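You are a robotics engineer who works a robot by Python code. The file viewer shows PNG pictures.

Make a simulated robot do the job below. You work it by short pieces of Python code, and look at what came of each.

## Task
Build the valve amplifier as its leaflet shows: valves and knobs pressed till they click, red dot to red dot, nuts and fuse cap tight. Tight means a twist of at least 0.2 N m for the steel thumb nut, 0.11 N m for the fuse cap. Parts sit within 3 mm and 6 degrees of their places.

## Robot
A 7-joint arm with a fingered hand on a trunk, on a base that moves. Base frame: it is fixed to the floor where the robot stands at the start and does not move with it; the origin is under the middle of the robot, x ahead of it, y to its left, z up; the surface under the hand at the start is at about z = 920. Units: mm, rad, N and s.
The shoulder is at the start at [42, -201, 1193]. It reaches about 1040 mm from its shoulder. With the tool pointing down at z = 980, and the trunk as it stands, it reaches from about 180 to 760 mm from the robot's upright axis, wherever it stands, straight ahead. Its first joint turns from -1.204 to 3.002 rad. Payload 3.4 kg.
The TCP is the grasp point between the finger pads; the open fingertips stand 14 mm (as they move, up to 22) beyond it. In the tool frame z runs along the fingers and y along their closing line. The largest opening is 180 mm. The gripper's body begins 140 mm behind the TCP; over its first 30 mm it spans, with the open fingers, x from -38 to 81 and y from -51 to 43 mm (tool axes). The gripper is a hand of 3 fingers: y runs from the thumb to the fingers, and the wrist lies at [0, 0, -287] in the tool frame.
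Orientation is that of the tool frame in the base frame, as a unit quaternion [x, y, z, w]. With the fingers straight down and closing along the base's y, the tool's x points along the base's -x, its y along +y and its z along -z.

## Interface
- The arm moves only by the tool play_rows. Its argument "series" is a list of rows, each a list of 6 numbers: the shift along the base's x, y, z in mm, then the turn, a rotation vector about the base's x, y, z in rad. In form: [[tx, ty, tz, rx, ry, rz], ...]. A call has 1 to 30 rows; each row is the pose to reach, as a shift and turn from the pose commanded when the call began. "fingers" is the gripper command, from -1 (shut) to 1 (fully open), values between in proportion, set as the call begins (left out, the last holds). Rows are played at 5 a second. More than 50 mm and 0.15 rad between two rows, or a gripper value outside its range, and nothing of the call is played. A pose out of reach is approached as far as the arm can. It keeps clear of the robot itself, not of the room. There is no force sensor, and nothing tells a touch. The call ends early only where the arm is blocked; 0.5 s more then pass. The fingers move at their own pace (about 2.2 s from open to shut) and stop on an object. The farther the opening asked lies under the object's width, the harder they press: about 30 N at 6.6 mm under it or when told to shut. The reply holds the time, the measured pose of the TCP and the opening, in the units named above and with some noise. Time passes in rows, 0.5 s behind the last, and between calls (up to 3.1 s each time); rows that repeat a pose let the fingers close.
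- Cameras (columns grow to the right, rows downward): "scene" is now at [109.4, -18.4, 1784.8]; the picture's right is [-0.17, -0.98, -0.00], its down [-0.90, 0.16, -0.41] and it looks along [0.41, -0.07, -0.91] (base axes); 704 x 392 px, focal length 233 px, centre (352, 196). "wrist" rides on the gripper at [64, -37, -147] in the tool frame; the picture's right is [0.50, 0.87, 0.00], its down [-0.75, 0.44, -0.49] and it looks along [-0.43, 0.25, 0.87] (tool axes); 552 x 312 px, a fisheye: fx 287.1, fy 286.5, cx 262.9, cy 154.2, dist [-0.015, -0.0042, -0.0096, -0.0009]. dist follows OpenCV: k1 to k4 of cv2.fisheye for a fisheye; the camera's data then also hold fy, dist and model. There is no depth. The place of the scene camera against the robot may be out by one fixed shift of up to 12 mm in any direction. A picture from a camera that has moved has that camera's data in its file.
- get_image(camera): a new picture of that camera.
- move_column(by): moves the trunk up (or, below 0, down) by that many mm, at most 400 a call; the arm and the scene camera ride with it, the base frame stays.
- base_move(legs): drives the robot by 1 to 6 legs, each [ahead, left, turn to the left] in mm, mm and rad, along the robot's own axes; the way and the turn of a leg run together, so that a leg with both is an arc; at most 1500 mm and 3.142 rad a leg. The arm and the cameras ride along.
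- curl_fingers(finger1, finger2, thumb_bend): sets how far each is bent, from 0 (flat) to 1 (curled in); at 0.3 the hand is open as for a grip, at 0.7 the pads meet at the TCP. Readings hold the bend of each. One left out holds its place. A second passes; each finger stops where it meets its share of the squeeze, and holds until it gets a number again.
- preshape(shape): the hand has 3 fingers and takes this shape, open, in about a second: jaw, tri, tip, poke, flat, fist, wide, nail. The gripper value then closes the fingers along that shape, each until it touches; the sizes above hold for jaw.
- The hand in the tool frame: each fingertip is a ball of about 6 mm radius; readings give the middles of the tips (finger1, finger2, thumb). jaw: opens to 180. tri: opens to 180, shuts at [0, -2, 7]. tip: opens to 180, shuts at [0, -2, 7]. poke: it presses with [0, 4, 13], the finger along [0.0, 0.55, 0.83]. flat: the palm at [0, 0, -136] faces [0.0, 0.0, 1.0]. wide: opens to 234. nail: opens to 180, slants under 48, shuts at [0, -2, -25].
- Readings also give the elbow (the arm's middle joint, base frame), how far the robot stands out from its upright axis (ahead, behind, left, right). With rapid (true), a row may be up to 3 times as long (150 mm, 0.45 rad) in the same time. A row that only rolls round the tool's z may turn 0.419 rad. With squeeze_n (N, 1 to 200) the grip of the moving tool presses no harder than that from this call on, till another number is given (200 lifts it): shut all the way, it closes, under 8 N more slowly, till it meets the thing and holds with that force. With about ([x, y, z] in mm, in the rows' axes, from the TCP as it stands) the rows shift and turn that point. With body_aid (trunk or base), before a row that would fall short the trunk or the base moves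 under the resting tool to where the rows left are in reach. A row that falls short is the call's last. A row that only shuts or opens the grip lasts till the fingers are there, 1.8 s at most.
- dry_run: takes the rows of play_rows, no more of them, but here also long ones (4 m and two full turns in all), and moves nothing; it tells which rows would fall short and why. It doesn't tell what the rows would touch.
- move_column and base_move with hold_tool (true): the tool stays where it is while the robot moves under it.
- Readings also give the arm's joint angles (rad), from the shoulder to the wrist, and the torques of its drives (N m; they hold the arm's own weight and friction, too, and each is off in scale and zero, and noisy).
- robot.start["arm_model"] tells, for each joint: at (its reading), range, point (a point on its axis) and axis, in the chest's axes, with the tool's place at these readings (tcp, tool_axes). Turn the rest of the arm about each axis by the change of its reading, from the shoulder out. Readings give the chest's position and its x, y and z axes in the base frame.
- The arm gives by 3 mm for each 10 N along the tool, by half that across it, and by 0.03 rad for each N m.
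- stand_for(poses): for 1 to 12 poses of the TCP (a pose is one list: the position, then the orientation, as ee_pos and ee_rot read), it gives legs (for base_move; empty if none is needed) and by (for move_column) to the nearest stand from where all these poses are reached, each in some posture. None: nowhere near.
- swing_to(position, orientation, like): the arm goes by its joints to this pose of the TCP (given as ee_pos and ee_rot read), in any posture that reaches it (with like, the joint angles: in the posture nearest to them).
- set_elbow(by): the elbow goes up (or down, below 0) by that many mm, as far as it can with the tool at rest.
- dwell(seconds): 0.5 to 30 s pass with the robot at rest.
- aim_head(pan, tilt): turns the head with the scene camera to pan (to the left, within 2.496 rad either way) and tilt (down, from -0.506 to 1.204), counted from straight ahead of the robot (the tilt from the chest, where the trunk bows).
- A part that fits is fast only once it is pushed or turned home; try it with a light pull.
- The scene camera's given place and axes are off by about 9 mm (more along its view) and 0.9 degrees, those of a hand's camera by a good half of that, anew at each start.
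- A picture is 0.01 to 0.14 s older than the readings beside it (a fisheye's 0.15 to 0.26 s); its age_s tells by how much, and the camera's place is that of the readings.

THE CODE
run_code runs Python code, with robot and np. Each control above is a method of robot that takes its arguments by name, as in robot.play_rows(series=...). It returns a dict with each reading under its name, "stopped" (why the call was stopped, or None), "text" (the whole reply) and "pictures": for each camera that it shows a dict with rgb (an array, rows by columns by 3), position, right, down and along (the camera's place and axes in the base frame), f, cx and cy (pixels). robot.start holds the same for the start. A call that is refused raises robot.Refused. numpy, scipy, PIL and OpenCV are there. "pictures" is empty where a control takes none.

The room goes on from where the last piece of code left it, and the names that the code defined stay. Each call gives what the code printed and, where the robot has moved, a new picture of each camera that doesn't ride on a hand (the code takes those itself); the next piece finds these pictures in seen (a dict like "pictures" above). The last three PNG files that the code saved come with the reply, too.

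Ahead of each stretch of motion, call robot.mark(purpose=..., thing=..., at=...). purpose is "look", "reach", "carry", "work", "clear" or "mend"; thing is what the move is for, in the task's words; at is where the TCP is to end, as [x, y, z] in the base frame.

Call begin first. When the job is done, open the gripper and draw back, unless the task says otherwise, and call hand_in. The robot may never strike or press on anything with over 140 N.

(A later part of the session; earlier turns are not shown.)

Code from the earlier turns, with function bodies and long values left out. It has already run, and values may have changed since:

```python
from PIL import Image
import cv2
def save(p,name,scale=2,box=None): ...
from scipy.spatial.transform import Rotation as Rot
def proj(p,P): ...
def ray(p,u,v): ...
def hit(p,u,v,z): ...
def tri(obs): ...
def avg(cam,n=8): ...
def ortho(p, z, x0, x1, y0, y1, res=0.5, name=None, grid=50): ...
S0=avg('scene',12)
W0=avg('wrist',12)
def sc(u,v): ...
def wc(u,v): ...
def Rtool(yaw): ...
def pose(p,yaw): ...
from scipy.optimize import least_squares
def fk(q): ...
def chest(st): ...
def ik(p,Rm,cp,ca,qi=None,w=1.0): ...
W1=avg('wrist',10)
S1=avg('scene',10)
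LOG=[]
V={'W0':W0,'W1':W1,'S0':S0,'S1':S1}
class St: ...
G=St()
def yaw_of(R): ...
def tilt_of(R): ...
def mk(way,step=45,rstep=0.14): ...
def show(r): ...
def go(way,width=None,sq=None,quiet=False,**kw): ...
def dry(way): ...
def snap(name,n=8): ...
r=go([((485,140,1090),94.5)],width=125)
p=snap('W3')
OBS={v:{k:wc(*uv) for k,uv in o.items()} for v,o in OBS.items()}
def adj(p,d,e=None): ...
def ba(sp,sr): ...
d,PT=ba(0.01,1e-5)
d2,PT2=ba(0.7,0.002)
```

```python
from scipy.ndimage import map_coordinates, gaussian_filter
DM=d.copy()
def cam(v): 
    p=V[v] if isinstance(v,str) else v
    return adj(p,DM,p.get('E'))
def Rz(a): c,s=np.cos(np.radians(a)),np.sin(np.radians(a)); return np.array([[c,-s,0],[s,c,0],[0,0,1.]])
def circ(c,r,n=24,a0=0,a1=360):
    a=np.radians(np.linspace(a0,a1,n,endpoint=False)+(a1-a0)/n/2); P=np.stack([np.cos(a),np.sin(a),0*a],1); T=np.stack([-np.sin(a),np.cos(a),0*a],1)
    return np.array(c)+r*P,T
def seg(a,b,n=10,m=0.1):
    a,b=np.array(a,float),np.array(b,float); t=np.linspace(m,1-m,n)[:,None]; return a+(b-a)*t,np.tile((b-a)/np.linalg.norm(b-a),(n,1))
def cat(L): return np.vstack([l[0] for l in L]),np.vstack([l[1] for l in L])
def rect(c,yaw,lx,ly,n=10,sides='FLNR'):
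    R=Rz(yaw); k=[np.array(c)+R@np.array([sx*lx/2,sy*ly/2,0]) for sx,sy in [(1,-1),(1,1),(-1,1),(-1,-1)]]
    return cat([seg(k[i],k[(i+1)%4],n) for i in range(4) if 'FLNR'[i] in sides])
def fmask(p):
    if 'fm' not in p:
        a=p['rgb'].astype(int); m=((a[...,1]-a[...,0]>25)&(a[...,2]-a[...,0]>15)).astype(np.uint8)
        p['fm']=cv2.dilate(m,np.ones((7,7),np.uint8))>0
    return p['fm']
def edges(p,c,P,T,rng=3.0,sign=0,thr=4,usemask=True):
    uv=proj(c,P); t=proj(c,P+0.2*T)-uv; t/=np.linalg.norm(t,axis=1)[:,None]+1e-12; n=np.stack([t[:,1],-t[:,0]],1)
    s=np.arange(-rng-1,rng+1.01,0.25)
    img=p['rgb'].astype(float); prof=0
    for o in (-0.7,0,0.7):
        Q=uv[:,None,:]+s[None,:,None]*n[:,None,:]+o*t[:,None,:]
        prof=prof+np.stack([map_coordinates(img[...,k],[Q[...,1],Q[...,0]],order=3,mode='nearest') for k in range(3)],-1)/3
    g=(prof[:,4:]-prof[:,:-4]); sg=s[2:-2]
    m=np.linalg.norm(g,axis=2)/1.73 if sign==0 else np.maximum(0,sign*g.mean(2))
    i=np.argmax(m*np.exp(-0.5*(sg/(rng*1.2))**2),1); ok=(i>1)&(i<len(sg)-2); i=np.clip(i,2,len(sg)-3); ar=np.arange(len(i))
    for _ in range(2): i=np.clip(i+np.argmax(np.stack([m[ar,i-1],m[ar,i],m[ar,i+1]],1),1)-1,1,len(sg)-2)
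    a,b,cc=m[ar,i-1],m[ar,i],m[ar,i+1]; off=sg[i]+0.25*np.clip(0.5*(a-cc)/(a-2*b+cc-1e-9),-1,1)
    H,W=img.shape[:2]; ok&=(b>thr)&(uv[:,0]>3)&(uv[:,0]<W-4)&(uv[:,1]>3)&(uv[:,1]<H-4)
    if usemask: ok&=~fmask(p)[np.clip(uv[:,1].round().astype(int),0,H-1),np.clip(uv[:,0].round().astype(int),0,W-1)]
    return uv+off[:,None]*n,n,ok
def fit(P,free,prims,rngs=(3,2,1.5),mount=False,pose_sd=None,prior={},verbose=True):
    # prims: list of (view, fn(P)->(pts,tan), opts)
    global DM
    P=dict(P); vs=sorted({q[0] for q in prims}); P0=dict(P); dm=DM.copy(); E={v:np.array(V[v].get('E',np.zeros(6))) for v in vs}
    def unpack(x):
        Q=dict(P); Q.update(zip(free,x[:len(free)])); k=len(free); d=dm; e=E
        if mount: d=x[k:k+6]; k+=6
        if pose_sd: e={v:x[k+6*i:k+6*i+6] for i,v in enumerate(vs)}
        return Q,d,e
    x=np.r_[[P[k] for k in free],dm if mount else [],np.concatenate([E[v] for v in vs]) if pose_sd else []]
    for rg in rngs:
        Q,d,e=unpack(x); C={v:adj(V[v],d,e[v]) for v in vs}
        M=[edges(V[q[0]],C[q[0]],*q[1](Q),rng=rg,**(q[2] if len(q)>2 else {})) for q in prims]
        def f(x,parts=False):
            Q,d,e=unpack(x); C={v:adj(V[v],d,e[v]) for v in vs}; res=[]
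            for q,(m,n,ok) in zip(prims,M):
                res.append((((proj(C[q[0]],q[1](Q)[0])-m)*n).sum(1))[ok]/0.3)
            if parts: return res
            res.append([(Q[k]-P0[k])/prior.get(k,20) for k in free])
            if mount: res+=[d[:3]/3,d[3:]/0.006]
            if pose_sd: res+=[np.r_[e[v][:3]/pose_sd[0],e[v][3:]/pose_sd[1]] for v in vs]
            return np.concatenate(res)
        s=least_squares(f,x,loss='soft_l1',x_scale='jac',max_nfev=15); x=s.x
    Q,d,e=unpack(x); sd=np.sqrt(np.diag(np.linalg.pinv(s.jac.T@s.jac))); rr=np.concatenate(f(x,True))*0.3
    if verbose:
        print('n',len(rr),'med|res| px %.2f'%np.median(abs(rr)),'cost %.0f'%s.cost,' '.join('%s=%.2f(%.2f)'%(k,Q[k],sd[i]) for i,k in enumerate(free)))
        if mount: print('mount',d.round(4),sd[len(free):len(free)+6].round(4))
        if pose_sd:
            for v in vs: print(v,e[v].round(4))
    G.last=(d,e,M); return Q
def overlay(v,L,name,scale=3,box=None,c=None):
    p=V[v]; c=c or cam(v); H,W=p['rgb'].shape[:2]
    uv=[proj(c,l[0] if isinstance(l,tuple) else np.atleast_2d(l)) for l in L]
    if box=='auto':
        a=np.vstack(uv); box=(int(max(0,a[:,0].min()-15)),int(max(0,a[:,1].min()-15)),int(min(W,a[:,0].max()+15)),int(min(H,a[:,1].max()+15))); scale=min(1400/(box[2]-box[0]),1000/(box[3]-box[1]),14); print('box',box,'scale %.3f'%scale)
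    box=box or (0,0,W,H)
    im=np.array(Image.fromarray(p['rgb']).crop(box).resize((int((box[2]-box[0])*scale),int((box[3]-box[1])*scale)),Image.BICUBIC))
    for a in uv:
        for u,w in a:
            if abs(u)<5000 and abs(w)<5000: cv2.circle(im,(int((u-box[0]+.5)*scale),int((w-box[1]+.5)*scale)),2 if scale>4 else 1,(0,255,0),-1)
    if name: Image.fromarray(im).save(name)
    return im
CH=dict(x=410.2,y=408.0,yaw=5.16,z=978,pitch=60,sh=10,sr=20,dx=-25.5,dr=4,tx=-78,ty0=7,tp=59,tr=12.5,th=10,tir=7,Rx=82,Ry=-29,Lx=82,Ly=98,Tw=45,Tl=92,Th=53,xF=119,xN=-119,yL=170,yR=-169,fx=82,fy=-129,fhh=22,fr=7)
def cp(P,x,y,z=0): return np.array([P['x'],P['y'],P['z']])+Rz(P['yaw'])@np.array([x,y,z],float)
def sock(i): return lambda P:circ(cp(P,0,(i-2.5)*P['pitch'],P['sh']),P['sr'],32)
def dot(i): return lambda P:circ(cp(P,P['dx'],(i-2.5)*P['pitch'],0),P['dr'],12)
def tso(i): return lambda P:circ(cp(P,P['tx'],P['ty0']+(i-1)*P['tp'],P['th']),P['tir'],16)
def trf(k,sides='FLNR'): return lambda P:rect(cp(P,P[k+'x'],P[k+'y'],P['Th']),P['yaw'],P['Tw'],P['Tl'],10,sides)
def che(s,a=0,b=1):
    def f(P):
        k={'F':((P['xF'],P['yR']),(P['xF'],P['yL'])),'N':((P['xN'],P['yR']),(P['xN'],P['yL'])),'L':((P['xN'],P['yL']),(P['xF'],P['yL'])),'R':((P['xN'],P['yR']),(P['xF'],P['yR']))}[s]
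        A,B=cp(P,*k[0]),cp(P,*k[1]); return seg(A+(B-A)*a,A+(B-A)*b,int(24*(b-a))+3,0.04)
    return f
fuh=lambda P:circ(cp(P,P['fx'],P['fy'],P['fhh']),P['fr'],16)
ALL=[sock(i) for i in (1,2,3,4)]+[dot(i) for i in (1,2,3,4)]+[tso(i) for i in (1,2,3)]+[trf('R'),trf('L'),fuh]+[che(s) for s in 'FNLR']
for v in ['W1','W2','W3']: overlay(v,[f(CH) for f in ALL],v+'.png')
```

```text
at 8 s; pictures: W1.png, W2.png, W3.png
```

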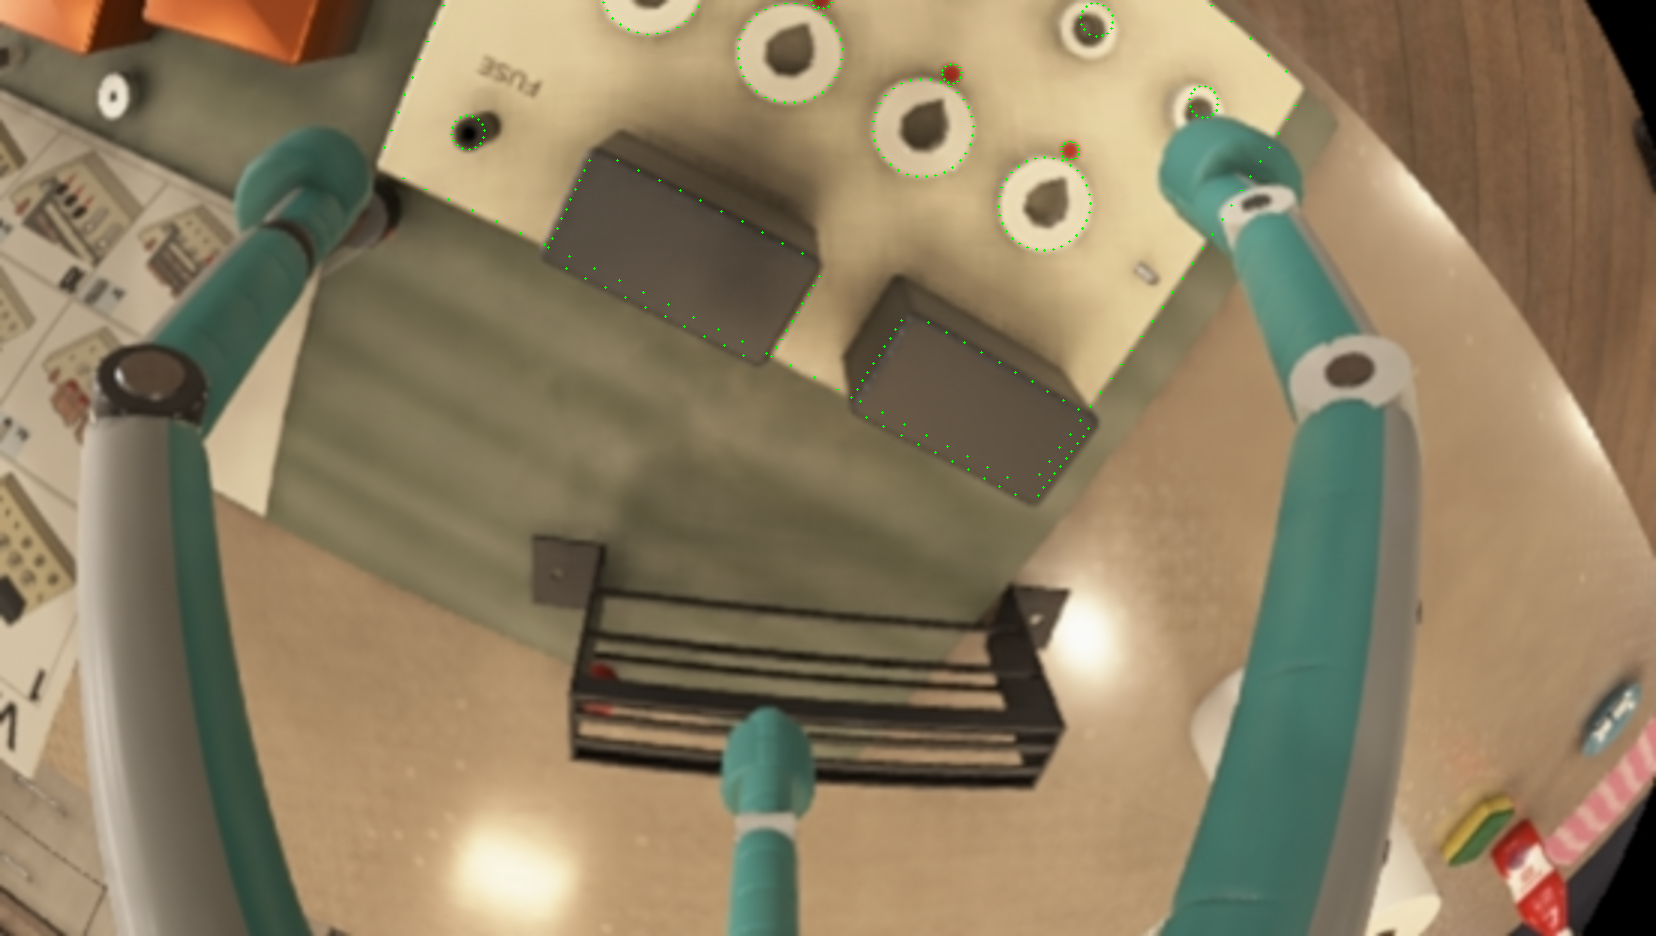

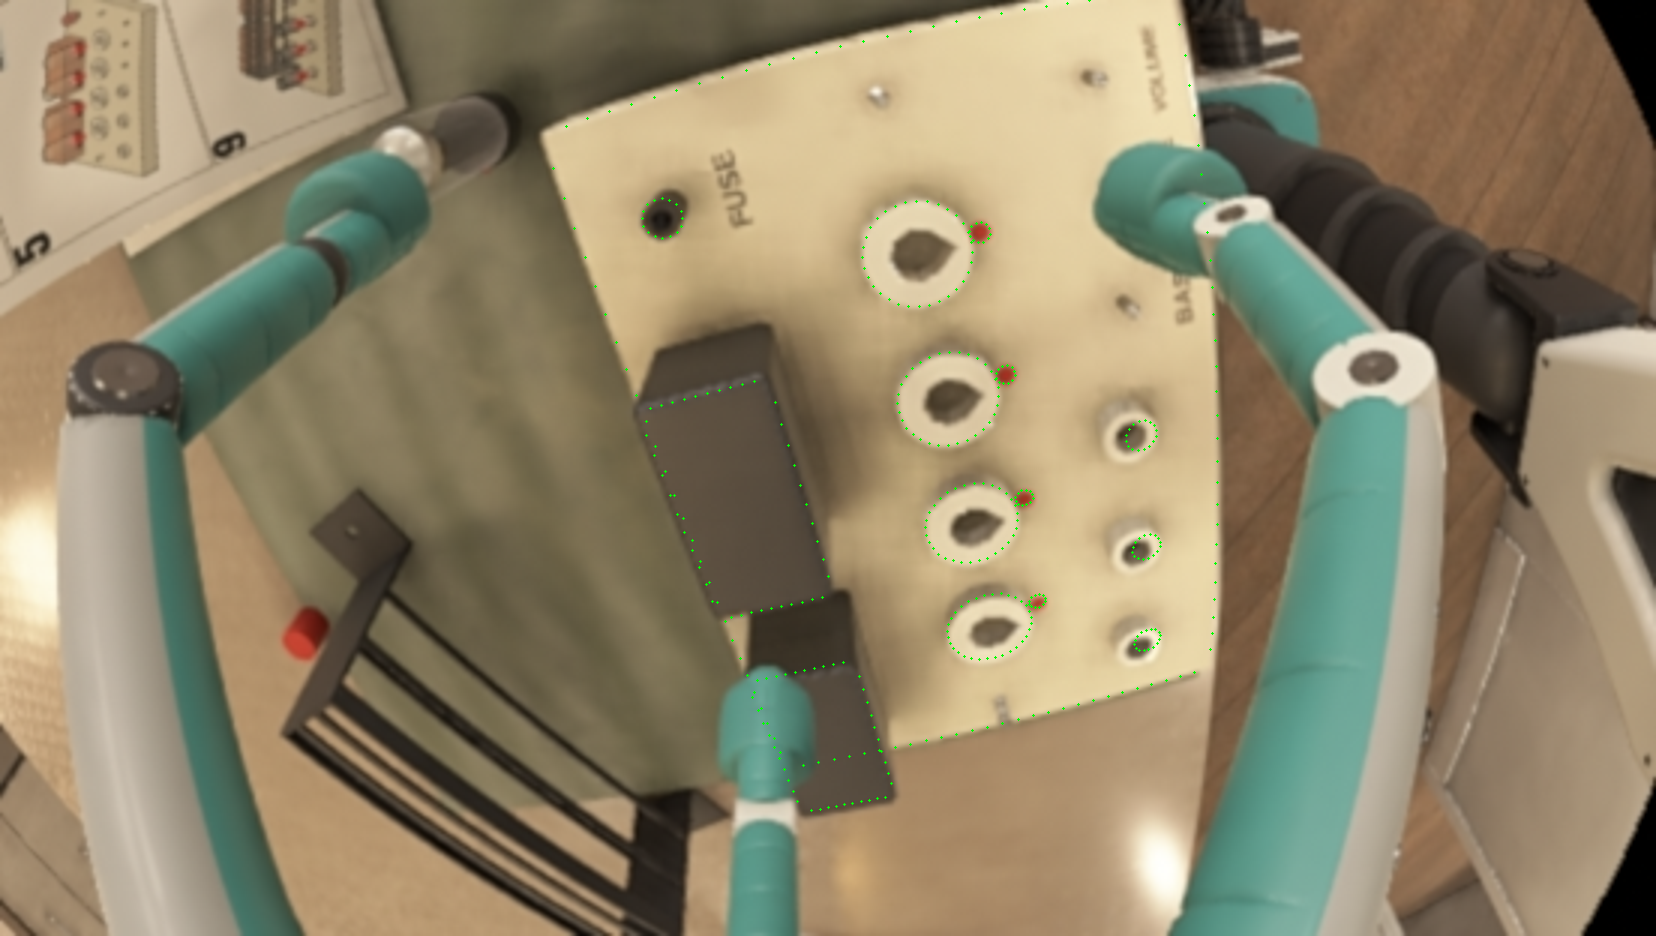

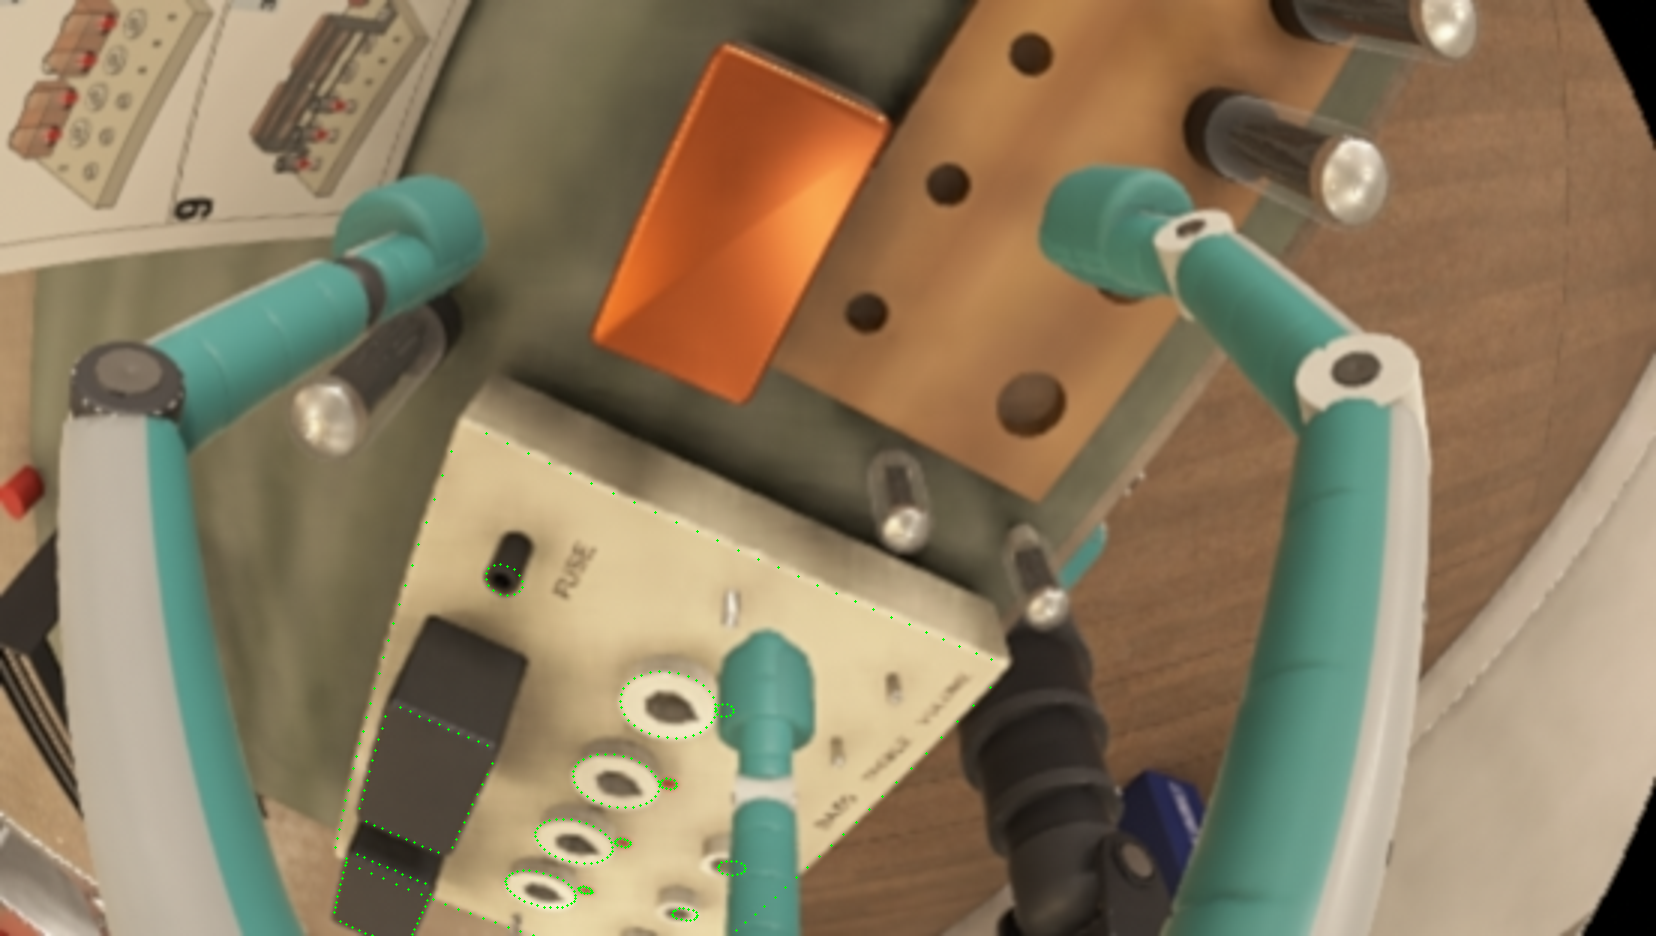

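```python
CH.update(tx=-75.5,ty0=7,tp=60,th=12,tir=6.5,Tw=46,Tl=93,Rx=82.5,Lx=82.5,Ly=99.5,Ax=498,Ay=141,Az=984,Ayaw=7.5,Aw=53,Al=100,h1x=438.8,h1y=149.7,h3x=449.4,h3y=38.3,hz=940,hr=7.5)
cov=lambda k:(lambda P:rect([P[k+'x'],P[k+'y'],P['Az']],P[k+'yaw'],P['Aw'],P['Al'],12))
hol=lambda i:(lambda P:circ([P['h1x']+(P['h3x']-P['h1x'])*(i-1)/2,P['h1y']+(P['h3y']-P['h1y'])*(i-1)/2,P['hz']],P['hr'],16))
dk=dict(sign=-1);br=dict(sign=1)
PR=[('W1',sock(i),br) for i in (2,3,4)]+[('W1',dot(i),dk) for i in (3,4)]+[('W1',tso(2),dk),('W1',trf('R','FLR'),dk),('W1',trf('L','FL'),dk),('W1',che('F',0,.2),br),('W1',che('R',.6,1),{}),('W1',che('L',.5,.85),{})]
PR+=[('W2',sock(i),br) for i in (1,2,3,4)]+[('W2',dot(i),dk) for i in (1,2,3,4)]+[('W2',tso(i),dk) for i in (1,2,3)]+[('W2',trf('R','F'),dk),('W2',trf('L','L'),dk),('W2',che('F',0,.25),br),('W2',che('R',0.1,1),{}),('W2',che('N',0.3,1),{}),('W2',che('L',0,.6),{})]
PR+=[('W3',sock(i),br) for i in (1,2,3,4)]+[('W3',dot(i),dk) for i in (2,3,4)]+[('W3',trf('R','FN'),dk),('W3',che('F',0,.8),br),('W3',che('N',0,.3),{}),('W3',cov('A'),{})]+[('W3',hol(i),dk) for i in (1,2,3)]
PR+=[('W0',cov('A'),{})]+[('W0',hol(i),dk) for i in (1,2,3)]+[('W0',dot(i),dk) for i in (1,2,3,4)]+[('W0',sock(i),br) for i in (2,3,4)]+[('W0',che('N',0.1,1),{}),('W0',che('L',0,.6),{})]
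FREE=[k for k in CH if k not in('tr','fx','fy','fhh','fr')]
CH1=fit(CH,FREE,PR,mount=True); d1=G.last[0]
CH2=fit(CH1,FREE,PR,mount=True,pose_sd=(0.7,0.002))
overlay('W0',[cov('A')(CH1)]+[f(CH1) for f in ALL],'a.png',c=adj(V['W0'],d1));overlay('W3',[cov('A')(CH1)],'b.png',box='auto',c=adj(V['W3'],d1));
```

```text
n 1100 med|res| px 0.15 cost 352 x=410.21(0.11) y=407.93(0.09) yaw=5.30(0.03) z=969.38(6.85) pitch=60.23(0.04) sh=11.47(0.12) sr=20.04(0.03) dx=-25.41(0.09) dr=3.79(0.06) tx=-71.85(0.14) ty0=4.40(0.23) tp=60.29(0.14) th=13.86(0.36) tir=6.76(0.06) Rx=82.13(0.10) Ry=-30.18(0.12) Lx=81.94(0.19) Ly=99.48(0.29) Tw=46.93(0.21) Tl=92.51(0.23) Th=55.57(0.40) xF=119.71(0.12) xN=-119.82(0.13) yL=169.77(0.19) yR=-171.68(0.14) Ax=499.64(0.09) Ay=141.38(0.17) Az=972.66(6.91) Ayaw=8.68(0.11) Aw=54.95(0.13) Al=103.85(0.18) h1x=438.95(0.13) h1y=149.30(0.17) h3x=449.32(0.13) h3y=38.22(0.13) hz=931.87(6.91) hr=7.56(0.05)
mount [ 2.3859 -3.0577  8.1405  0.0014  0.0061  0.0022] [0.1662 3.3565 5.9714 0.0006 0.0003 0.0002]
n 1099 med|res| px 0.11 cost 225 x=409.97(0.96) y=407.12(1.13) yaw=5.00(0.16) z=977.54(4.18) pitch=59.79(0.18) sh=11.45(0.12) sr=19.90(0.06) dx=-25.23(0.11) dr=3.73(0.05) tx=-72.08(0.25) ty0=5.49(0.25) tp=59.95(0.25) th=11.08(0.43) tir=6.75(0.07) Rx=81.87(0.25) Ry=-29.47(0.22) Lx=81.54(0.37) Ly=99.03(0.47) Tw=47.17(0.26) Tl=92.57(0.35) Th=54.26(0.54) xF=119.52(0.34) xN=-119.23(0.34) yL=167.47(0.61) yR=-170.78(0.47) Ax=497.50(0.86) Ay=140.13(0.73) Az=984.51(4.21) Ayaw=8.31(0.19) Aw=54.15(0.21) Al=102.35(0.36) h1x=437.78(0.86) h1y=148.32(0.75) h3x=447.33(0.95) h3y=38.70(0.76) hz=943.99(4.23) hr=7.45(0.05)
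mount [5.3736 2.4261 2.2998 0.0063 0.0002 0.0044] [0.7929 2.1265 3.5795 0.0018 0.0024 0.003 ]
W0 [ 0.2139 -0.0775  0.2788  0.0025  0.0016  0.0038]
W1 [-0.0179  0.4393 -0.3661 -0.0068 -0.0005 -0.0022]
W2 [ 0.0133 -0.5393 -0.5438 -0.0006 -0.0016  0.0013]
W3 [-0.201   0.1379  0.6113 -0.0001  0.0031 -0.003 ]
box (184, 0, 306, 147) scale 6.803
at 8 s; pictures: a.png, b.png
```

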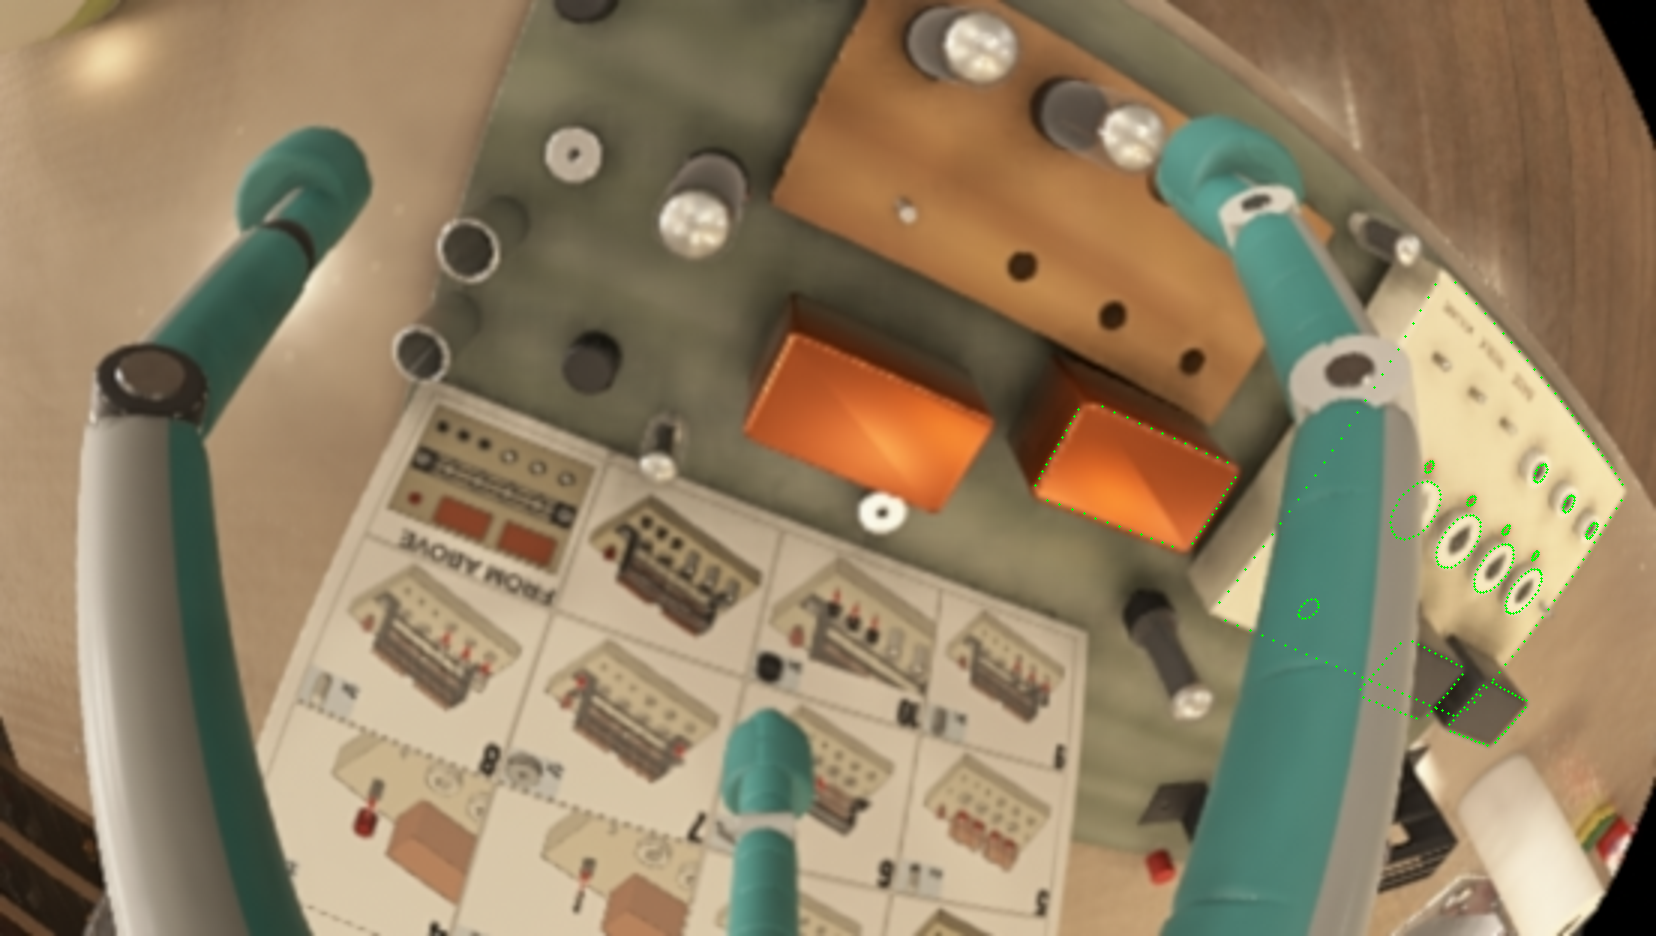

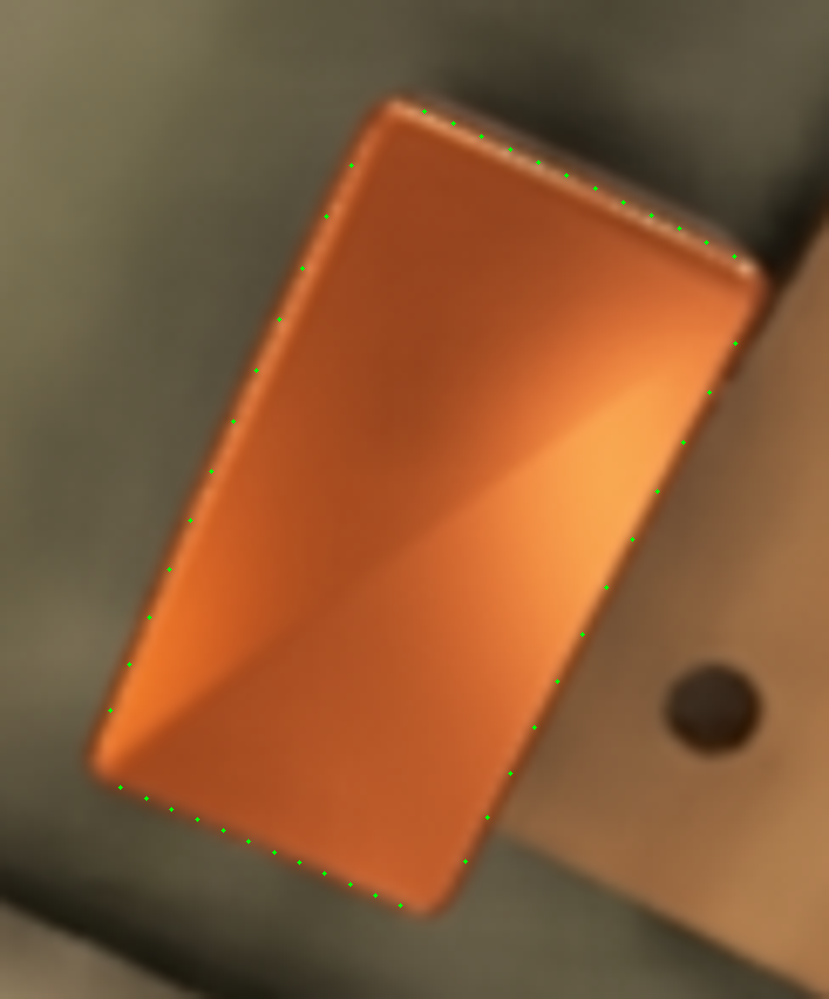

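```python
p=snap('W3b'); print(V['W3']['position'],p['position'],V['W3']['along'],p['along'],V['W3']['right'],p['right'],p['age_s'])
g=lambda q:cv2.cvtColor(q['rgb'],cv2.COLOR_RGB2GRAY).astype(np.float32)
print(cv2.phaseCorrelate(g(V['W3'])[10:150,180:330],g(p)[10:150,180:330]), np.abs(g(V['W3'])-g(p)).mean())
print(robot.dry_run(series=[[0,0,0,0,0,0]])['text'])
save(p,'a.png',8,(80,40,200,130)); save(p,'b.png',8,(320,40,440,130));save(p,'c.png',8,(200,195,320,312))
```

```text
[ 525.4   79.  1236.5] [ 525.4   79.  1236.5] [-0.2785  0.4109 -0.8681] [-0.2785  0.4109 -0.8681] [-0.8252 -0.5649 -0.0026] [-0.8252 -0.5649 -0.0026] 0.226
((0.01723154536966831, 0.015788385743064737), 1.0013605919590702) 1.6608022
every row is in reach
fingertips at the last pose, as now bent (base frame): [[454.0, 80.0, 1082.0], [445.0, 199.0, 1082.0], [552.0, 147.0, 1083.0]]
at 8 s; pictures: scene, a.png, b.png, c.png
```

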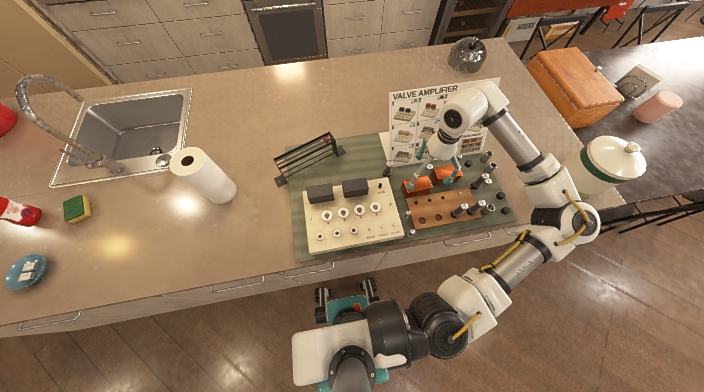

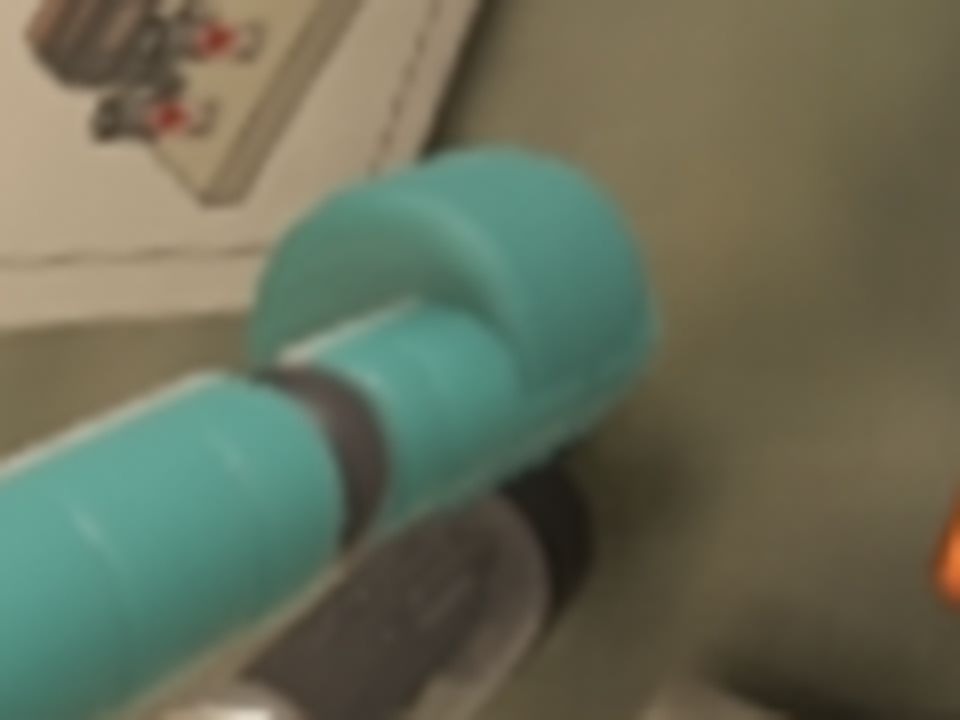

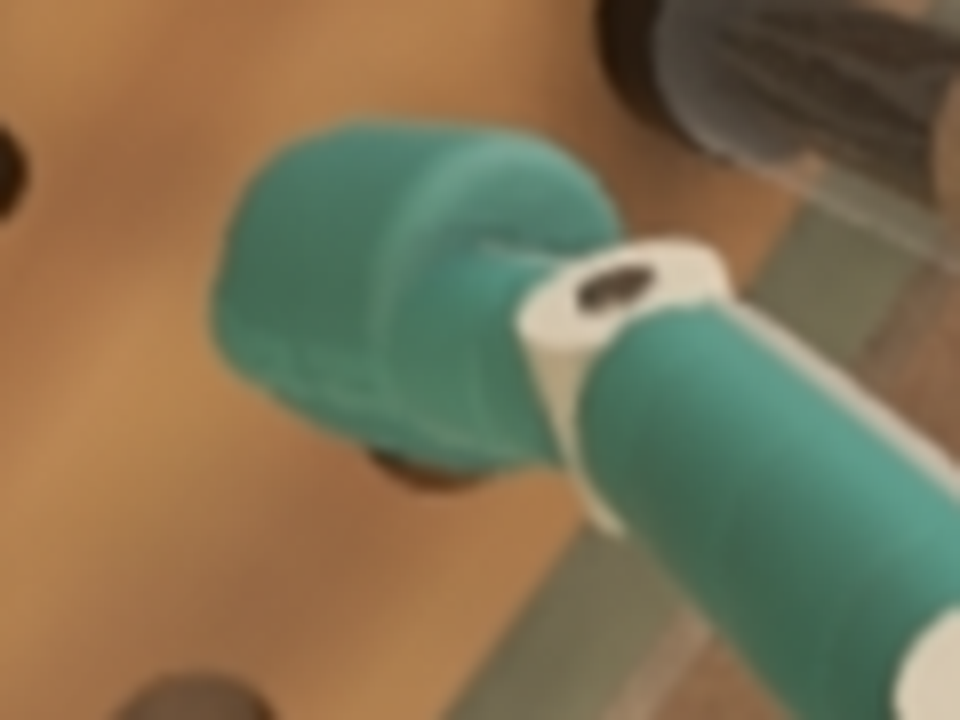

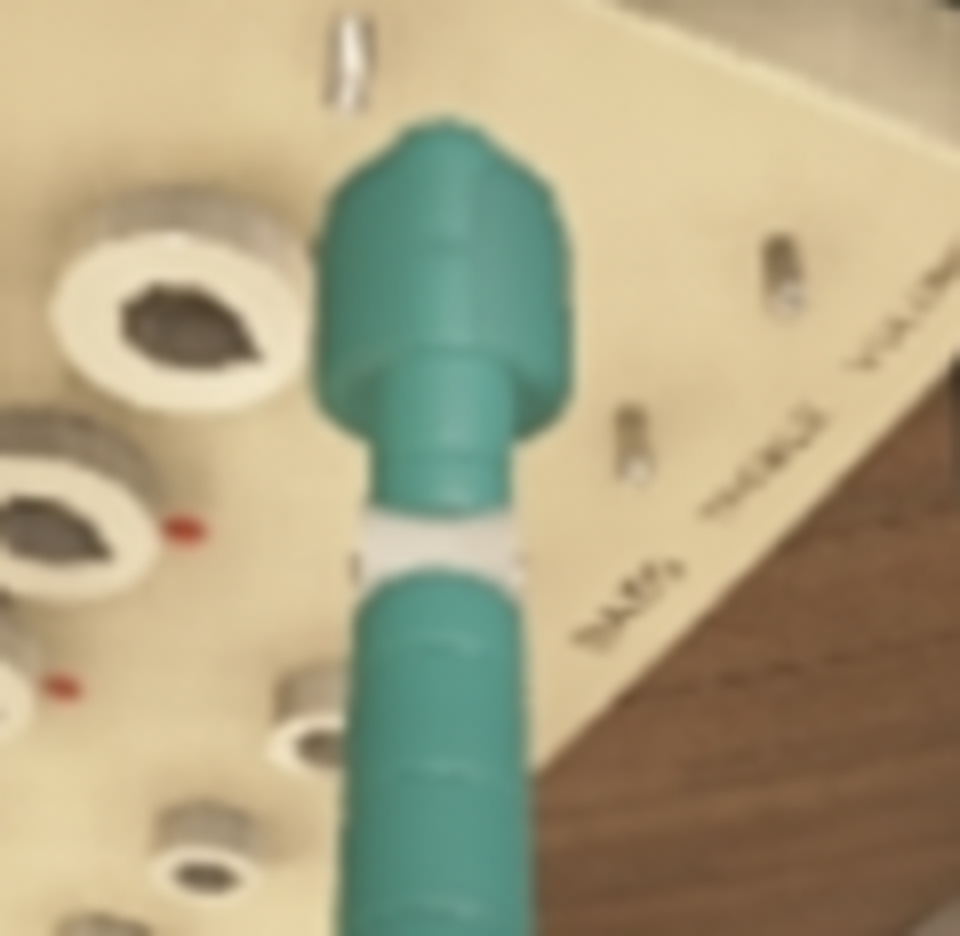

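```python
DM=np.array([4.6,0.5,0.5,0.003,0.002,0.0035])
def mk(way,step=45,rstep=0.14,ease=True):
    rows=[];p0,R0=G.p,G.R
    for j,w in enumerate(way):
        p1=np.array(w[0],float); R1=w[1] if isinstance(w[1],Rot) else Rtool(w[1]); st=w[2] if len(w)>2 else step
        dv=(R1*R0.inv()).as_rotvec(); rs=w[3] if len(w)>3 else rstep
        L=np.linalg.norm(p1-p0); A=np.linalg.norm(dv)
        n=max(1,int(np.ceil(max(L/st,A/rs)-1e-6))); fr=list(np.arange(1,n+1)/n)
        if ease and j==len(way)-1 and (L/n>4 or A/n>0.02): fr=fr[:-1]+[1-0.15/n,1-0.01/n,1]
        for f in fr:
            p=p0+(p1-p0)*f; R=Rot.from_rotvec(dv*f)*R0
            rows.append([float(v) for v in np.r_[p-G.p,(R*G.R.inv()).as_rotvec()]])
        p0,R0=p1,R1
    return rows,p0,R0
def grip(width,sq=None):
    return go([(G.p,G.R)],width=width,sq=sq)
robot.mark(purpose='reach',thing='transformer cover',at=[487,139,968])
r=go([((487,139,1010),98.5),((487,139,968),98.5,22)])
p=snap('W4'); print(p['mount']); save(p,'w.png',3)
```

```text
t 9.4 pos [487.5, 140.0, 968.0] err [0.5 1.  0. ] yaw 98.3 tilt [0. 0.] w 124.3 bend [0.42, 0.42, 0.43] q [ 1.87  1.25 -1.69  1.8  -1.48  1.66  0.48] elb [213.3, -87.4, 1227.4]  
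[  63.3942501   -37.06169255 -147.5       ]
at 9 s; pictures: scene, w.png
```

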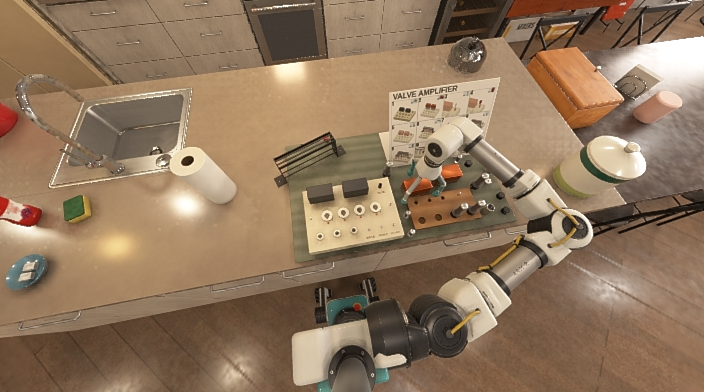

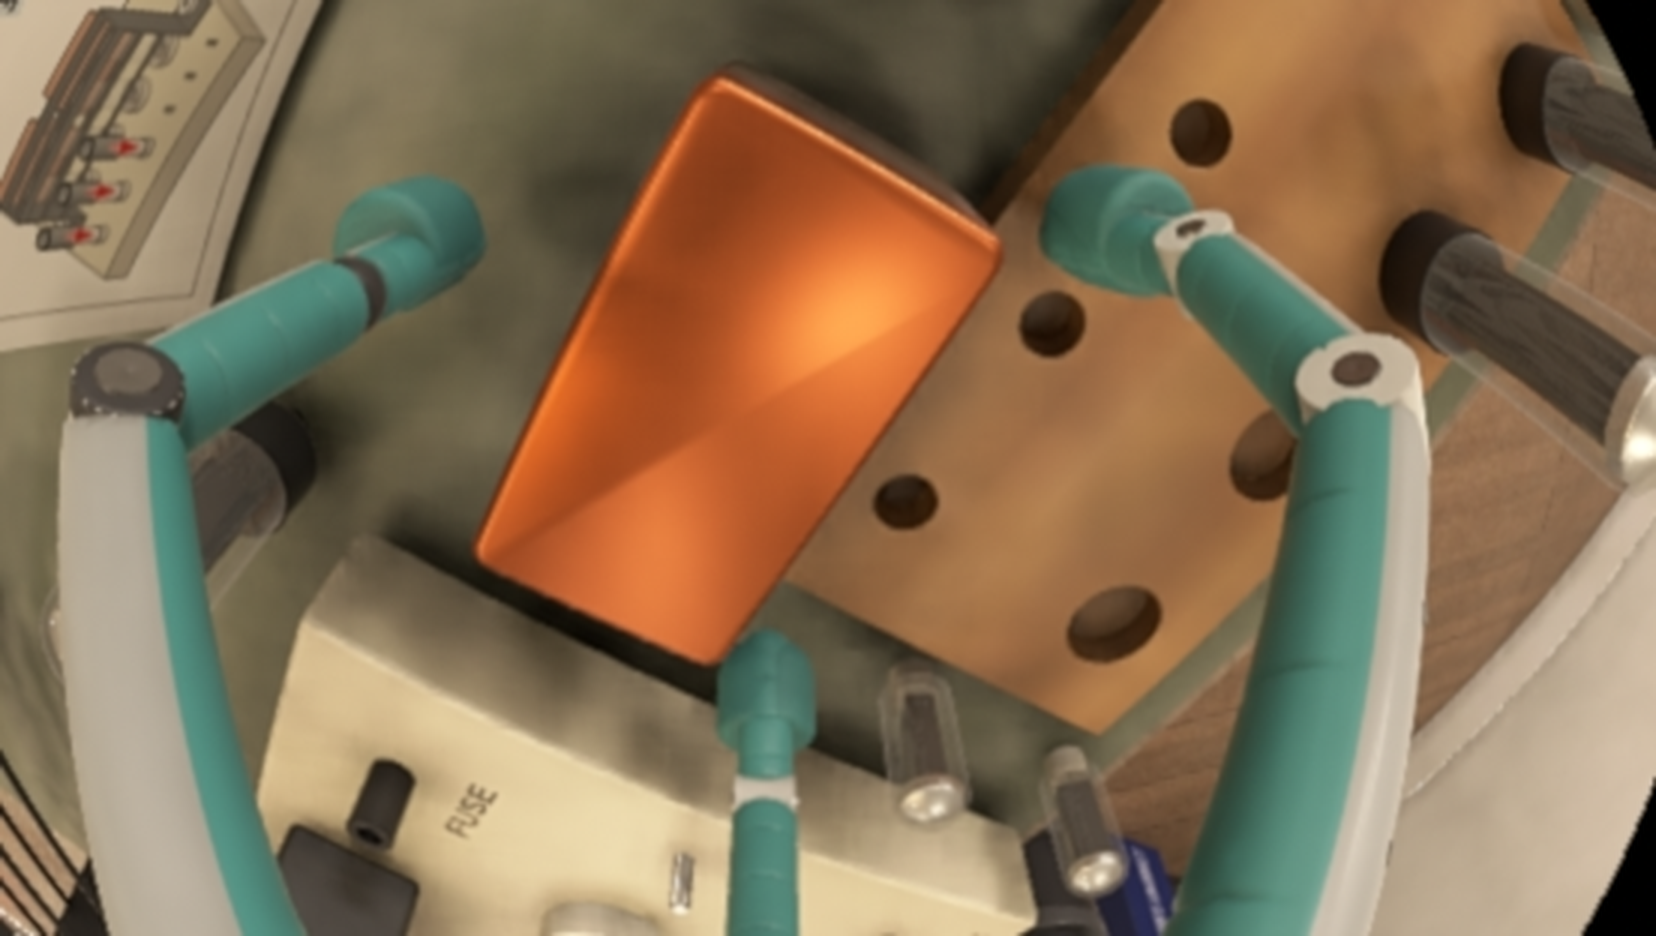

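```python
A=dict(CH2); A['Az']=982;A['Ax']=498.5;A['Ay']=140.7;A['hz']=941
A=fit(A,['Ax','Ay','Az','Ayaw','Aw','Al','h1x','h1y','h3x','h3y','hz','hr'],[('W3',cov('A'),{}),('W4',cov('A'),{})]+[(v,hol(i),dk) for i in (1,2,3) for v in ('W3','W4')],rngs=(5,3,2))
MP=np.array([64.09,-37.0,-147.25]); _r=np.array([.5,.8660,0]); _a=np.array([-0.4256,0.2457,0.8709]); _a/=np.linalg.norm(_a); _r=_r-_a*(_a@_r); _r/=np.linalg.norm(_r); MA=np.array([_r,np.cross(_a,_r),_a]).T
def tool(v):
    p=V[v]; Ac=np.array([p['right'],p['down'],p['along']]).T; R=Rot.from_matrix(Ac@MA.T); return p['position']-R.apply(MP),R
for v in ['W2','W3','W4']: tp,R=tool(v); print(v,tp.round(1),V[v]['r']['ee_pos'],round(yaw_of(R),2),tilt_of(R))
tp,R=tool('W4'); print(R.inv().apply(np.array([A['Ax'],A['Ay'],A['Az']])-tp))
tips=[tp+R.apply(t) for t in G.r['fingertips']]
overlay('W4',[cov('A')(A)]+[np.array(tips)],'a.png');
```

```text
n 191 med|res| px 0.28 cost 172 Ax=500.12(0.08) Ay=138.93(0.13) Az=986.16(0.34) Ayaw=8.31(0.09) Aw=52.91(0.16) Al=100.90(0.23) h1x=439.05(0.26) h1y=148.73(0.22) h3x=448.84(0.24) h3y=38.15(0.16) hz=940.43(0.53) hr=7.74(0.05)
W2 [ 466.8  300.8 1139.4] [467.9, 299.8, 1139.3] 50.13 [-0.18  0.  ]
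W3 [ 483.4  141.  1089.7] [484.1, 140.4, 1089.8] 94.39 [-0.06  0.35]
W4 [487.2 141.3 968.6] [487.5, 140.0, 968.0] 98.37 [-0.07  0.26]
[  4.13747265 -12.45093701 -17.61707169]
at 9 s; pictures: a.png
```

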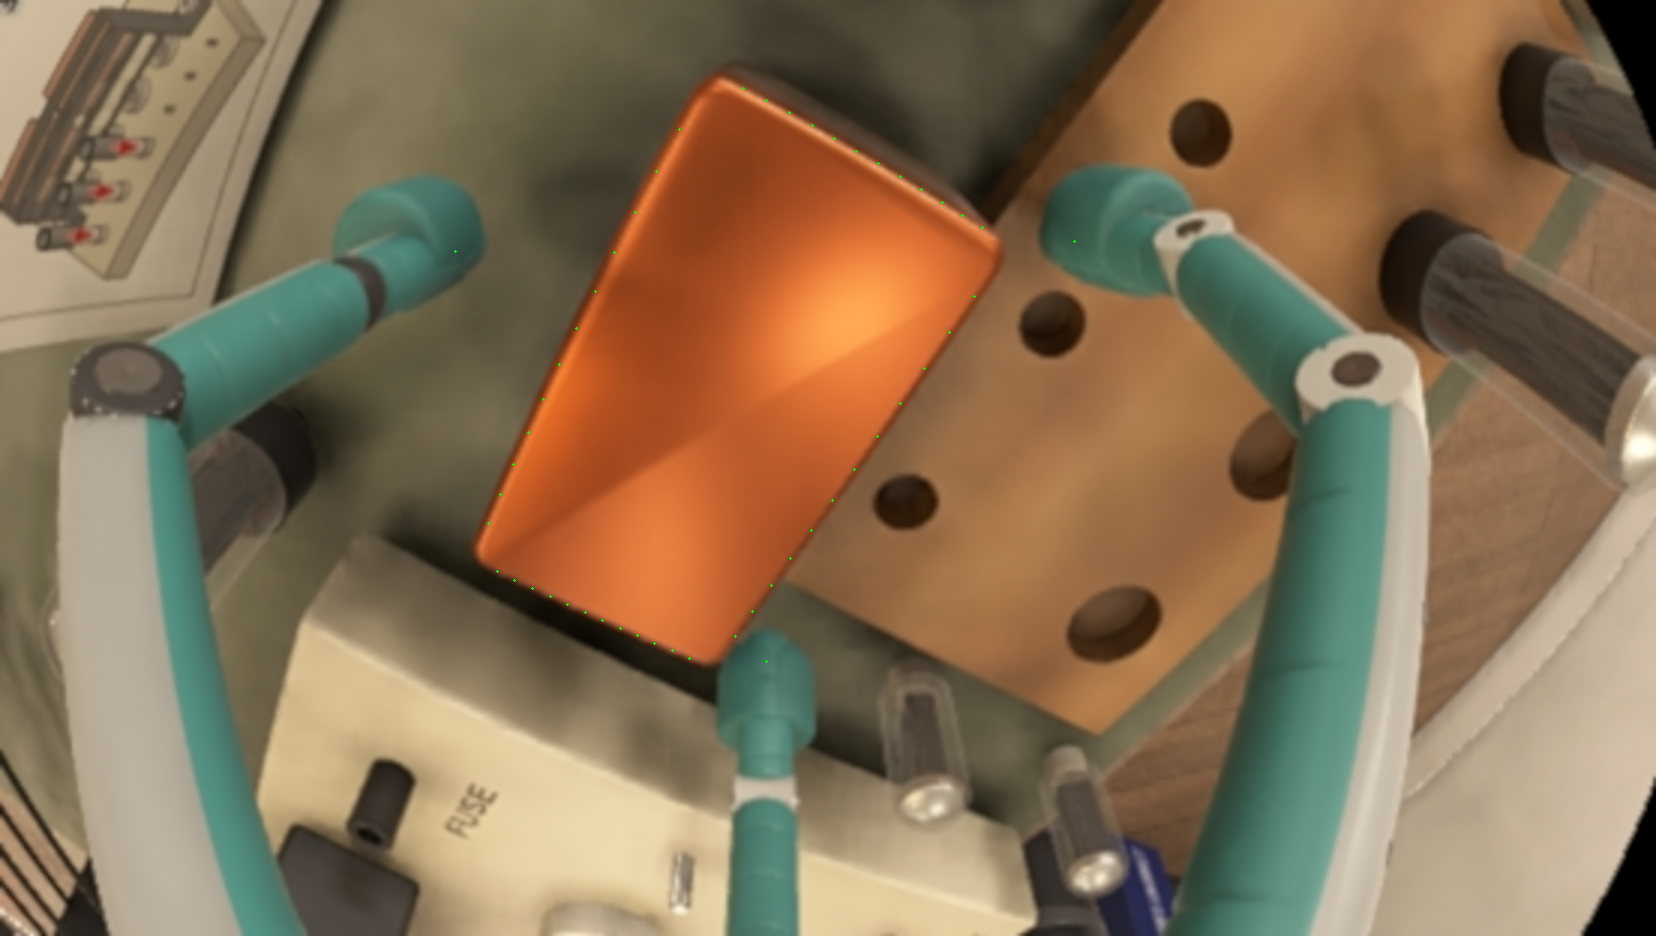

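```python
r=go([((487.5,135.5,968),98.5)],width=0,sq=15)
print(r['text'])
p=snap('W5'); print(p['mount']); save(p,'w.png',3)
```

```text
t 10.1 pos [487.3, 137.5, 968.6] err [-0.2  2.   0.6] yaw 98.3 tilt [0.15 0.17] w 108.9 bend [0.46, 0.46, 0.46] q [ 1.87  1.26 -1.69  1.8  -1.48  1.66  0.47] elb [215.1, -89.7, 1226.5]  
t: 10.1
ee_pos: [487.3, 137.5, 968.6]
ee_rot: [0.756, -0.654, 0.0, -0.002]
width: 108.9
shape: jaw
bend: [0.46, 0.46, 0.46]
fingertips: [[52.8, 31.1, 7.7], [-53.4, 31.0, 7.9], [0.2, -58.3, 7.7]]
joint angles: [1.874, 1.258, -1.686, 1.803, -1.48, 1.656, 0.469]
joint torques: [18.36, -2.42, 6.66, -1.05, 0.45, 0.05, 0.22]
elbow: [215.1, -89.7, 1226.5]
joints allow a turn about the tool's z of: [2.443, -3.316]
trunk travel left (down, up): [-300.0, 242.0]
robot x, y, heading: [-10.6, 454.9, 0.073]
stands out: [563.0, 262.0, 253.0, 636.0]
chest position: [13.1, 449.8, 1196.4]
chest axes: [[0.9948, 0.0708, -0.0726], [-0.0705, 0.9975, 0.0056], [0.0729, -0.0005, 0.9973]]
head pan, tilt: [-0.175, 1.141]
[  62.77066387  -35.52060873 -147.17051426]
at 11 s; pictures: scene, w.png
```

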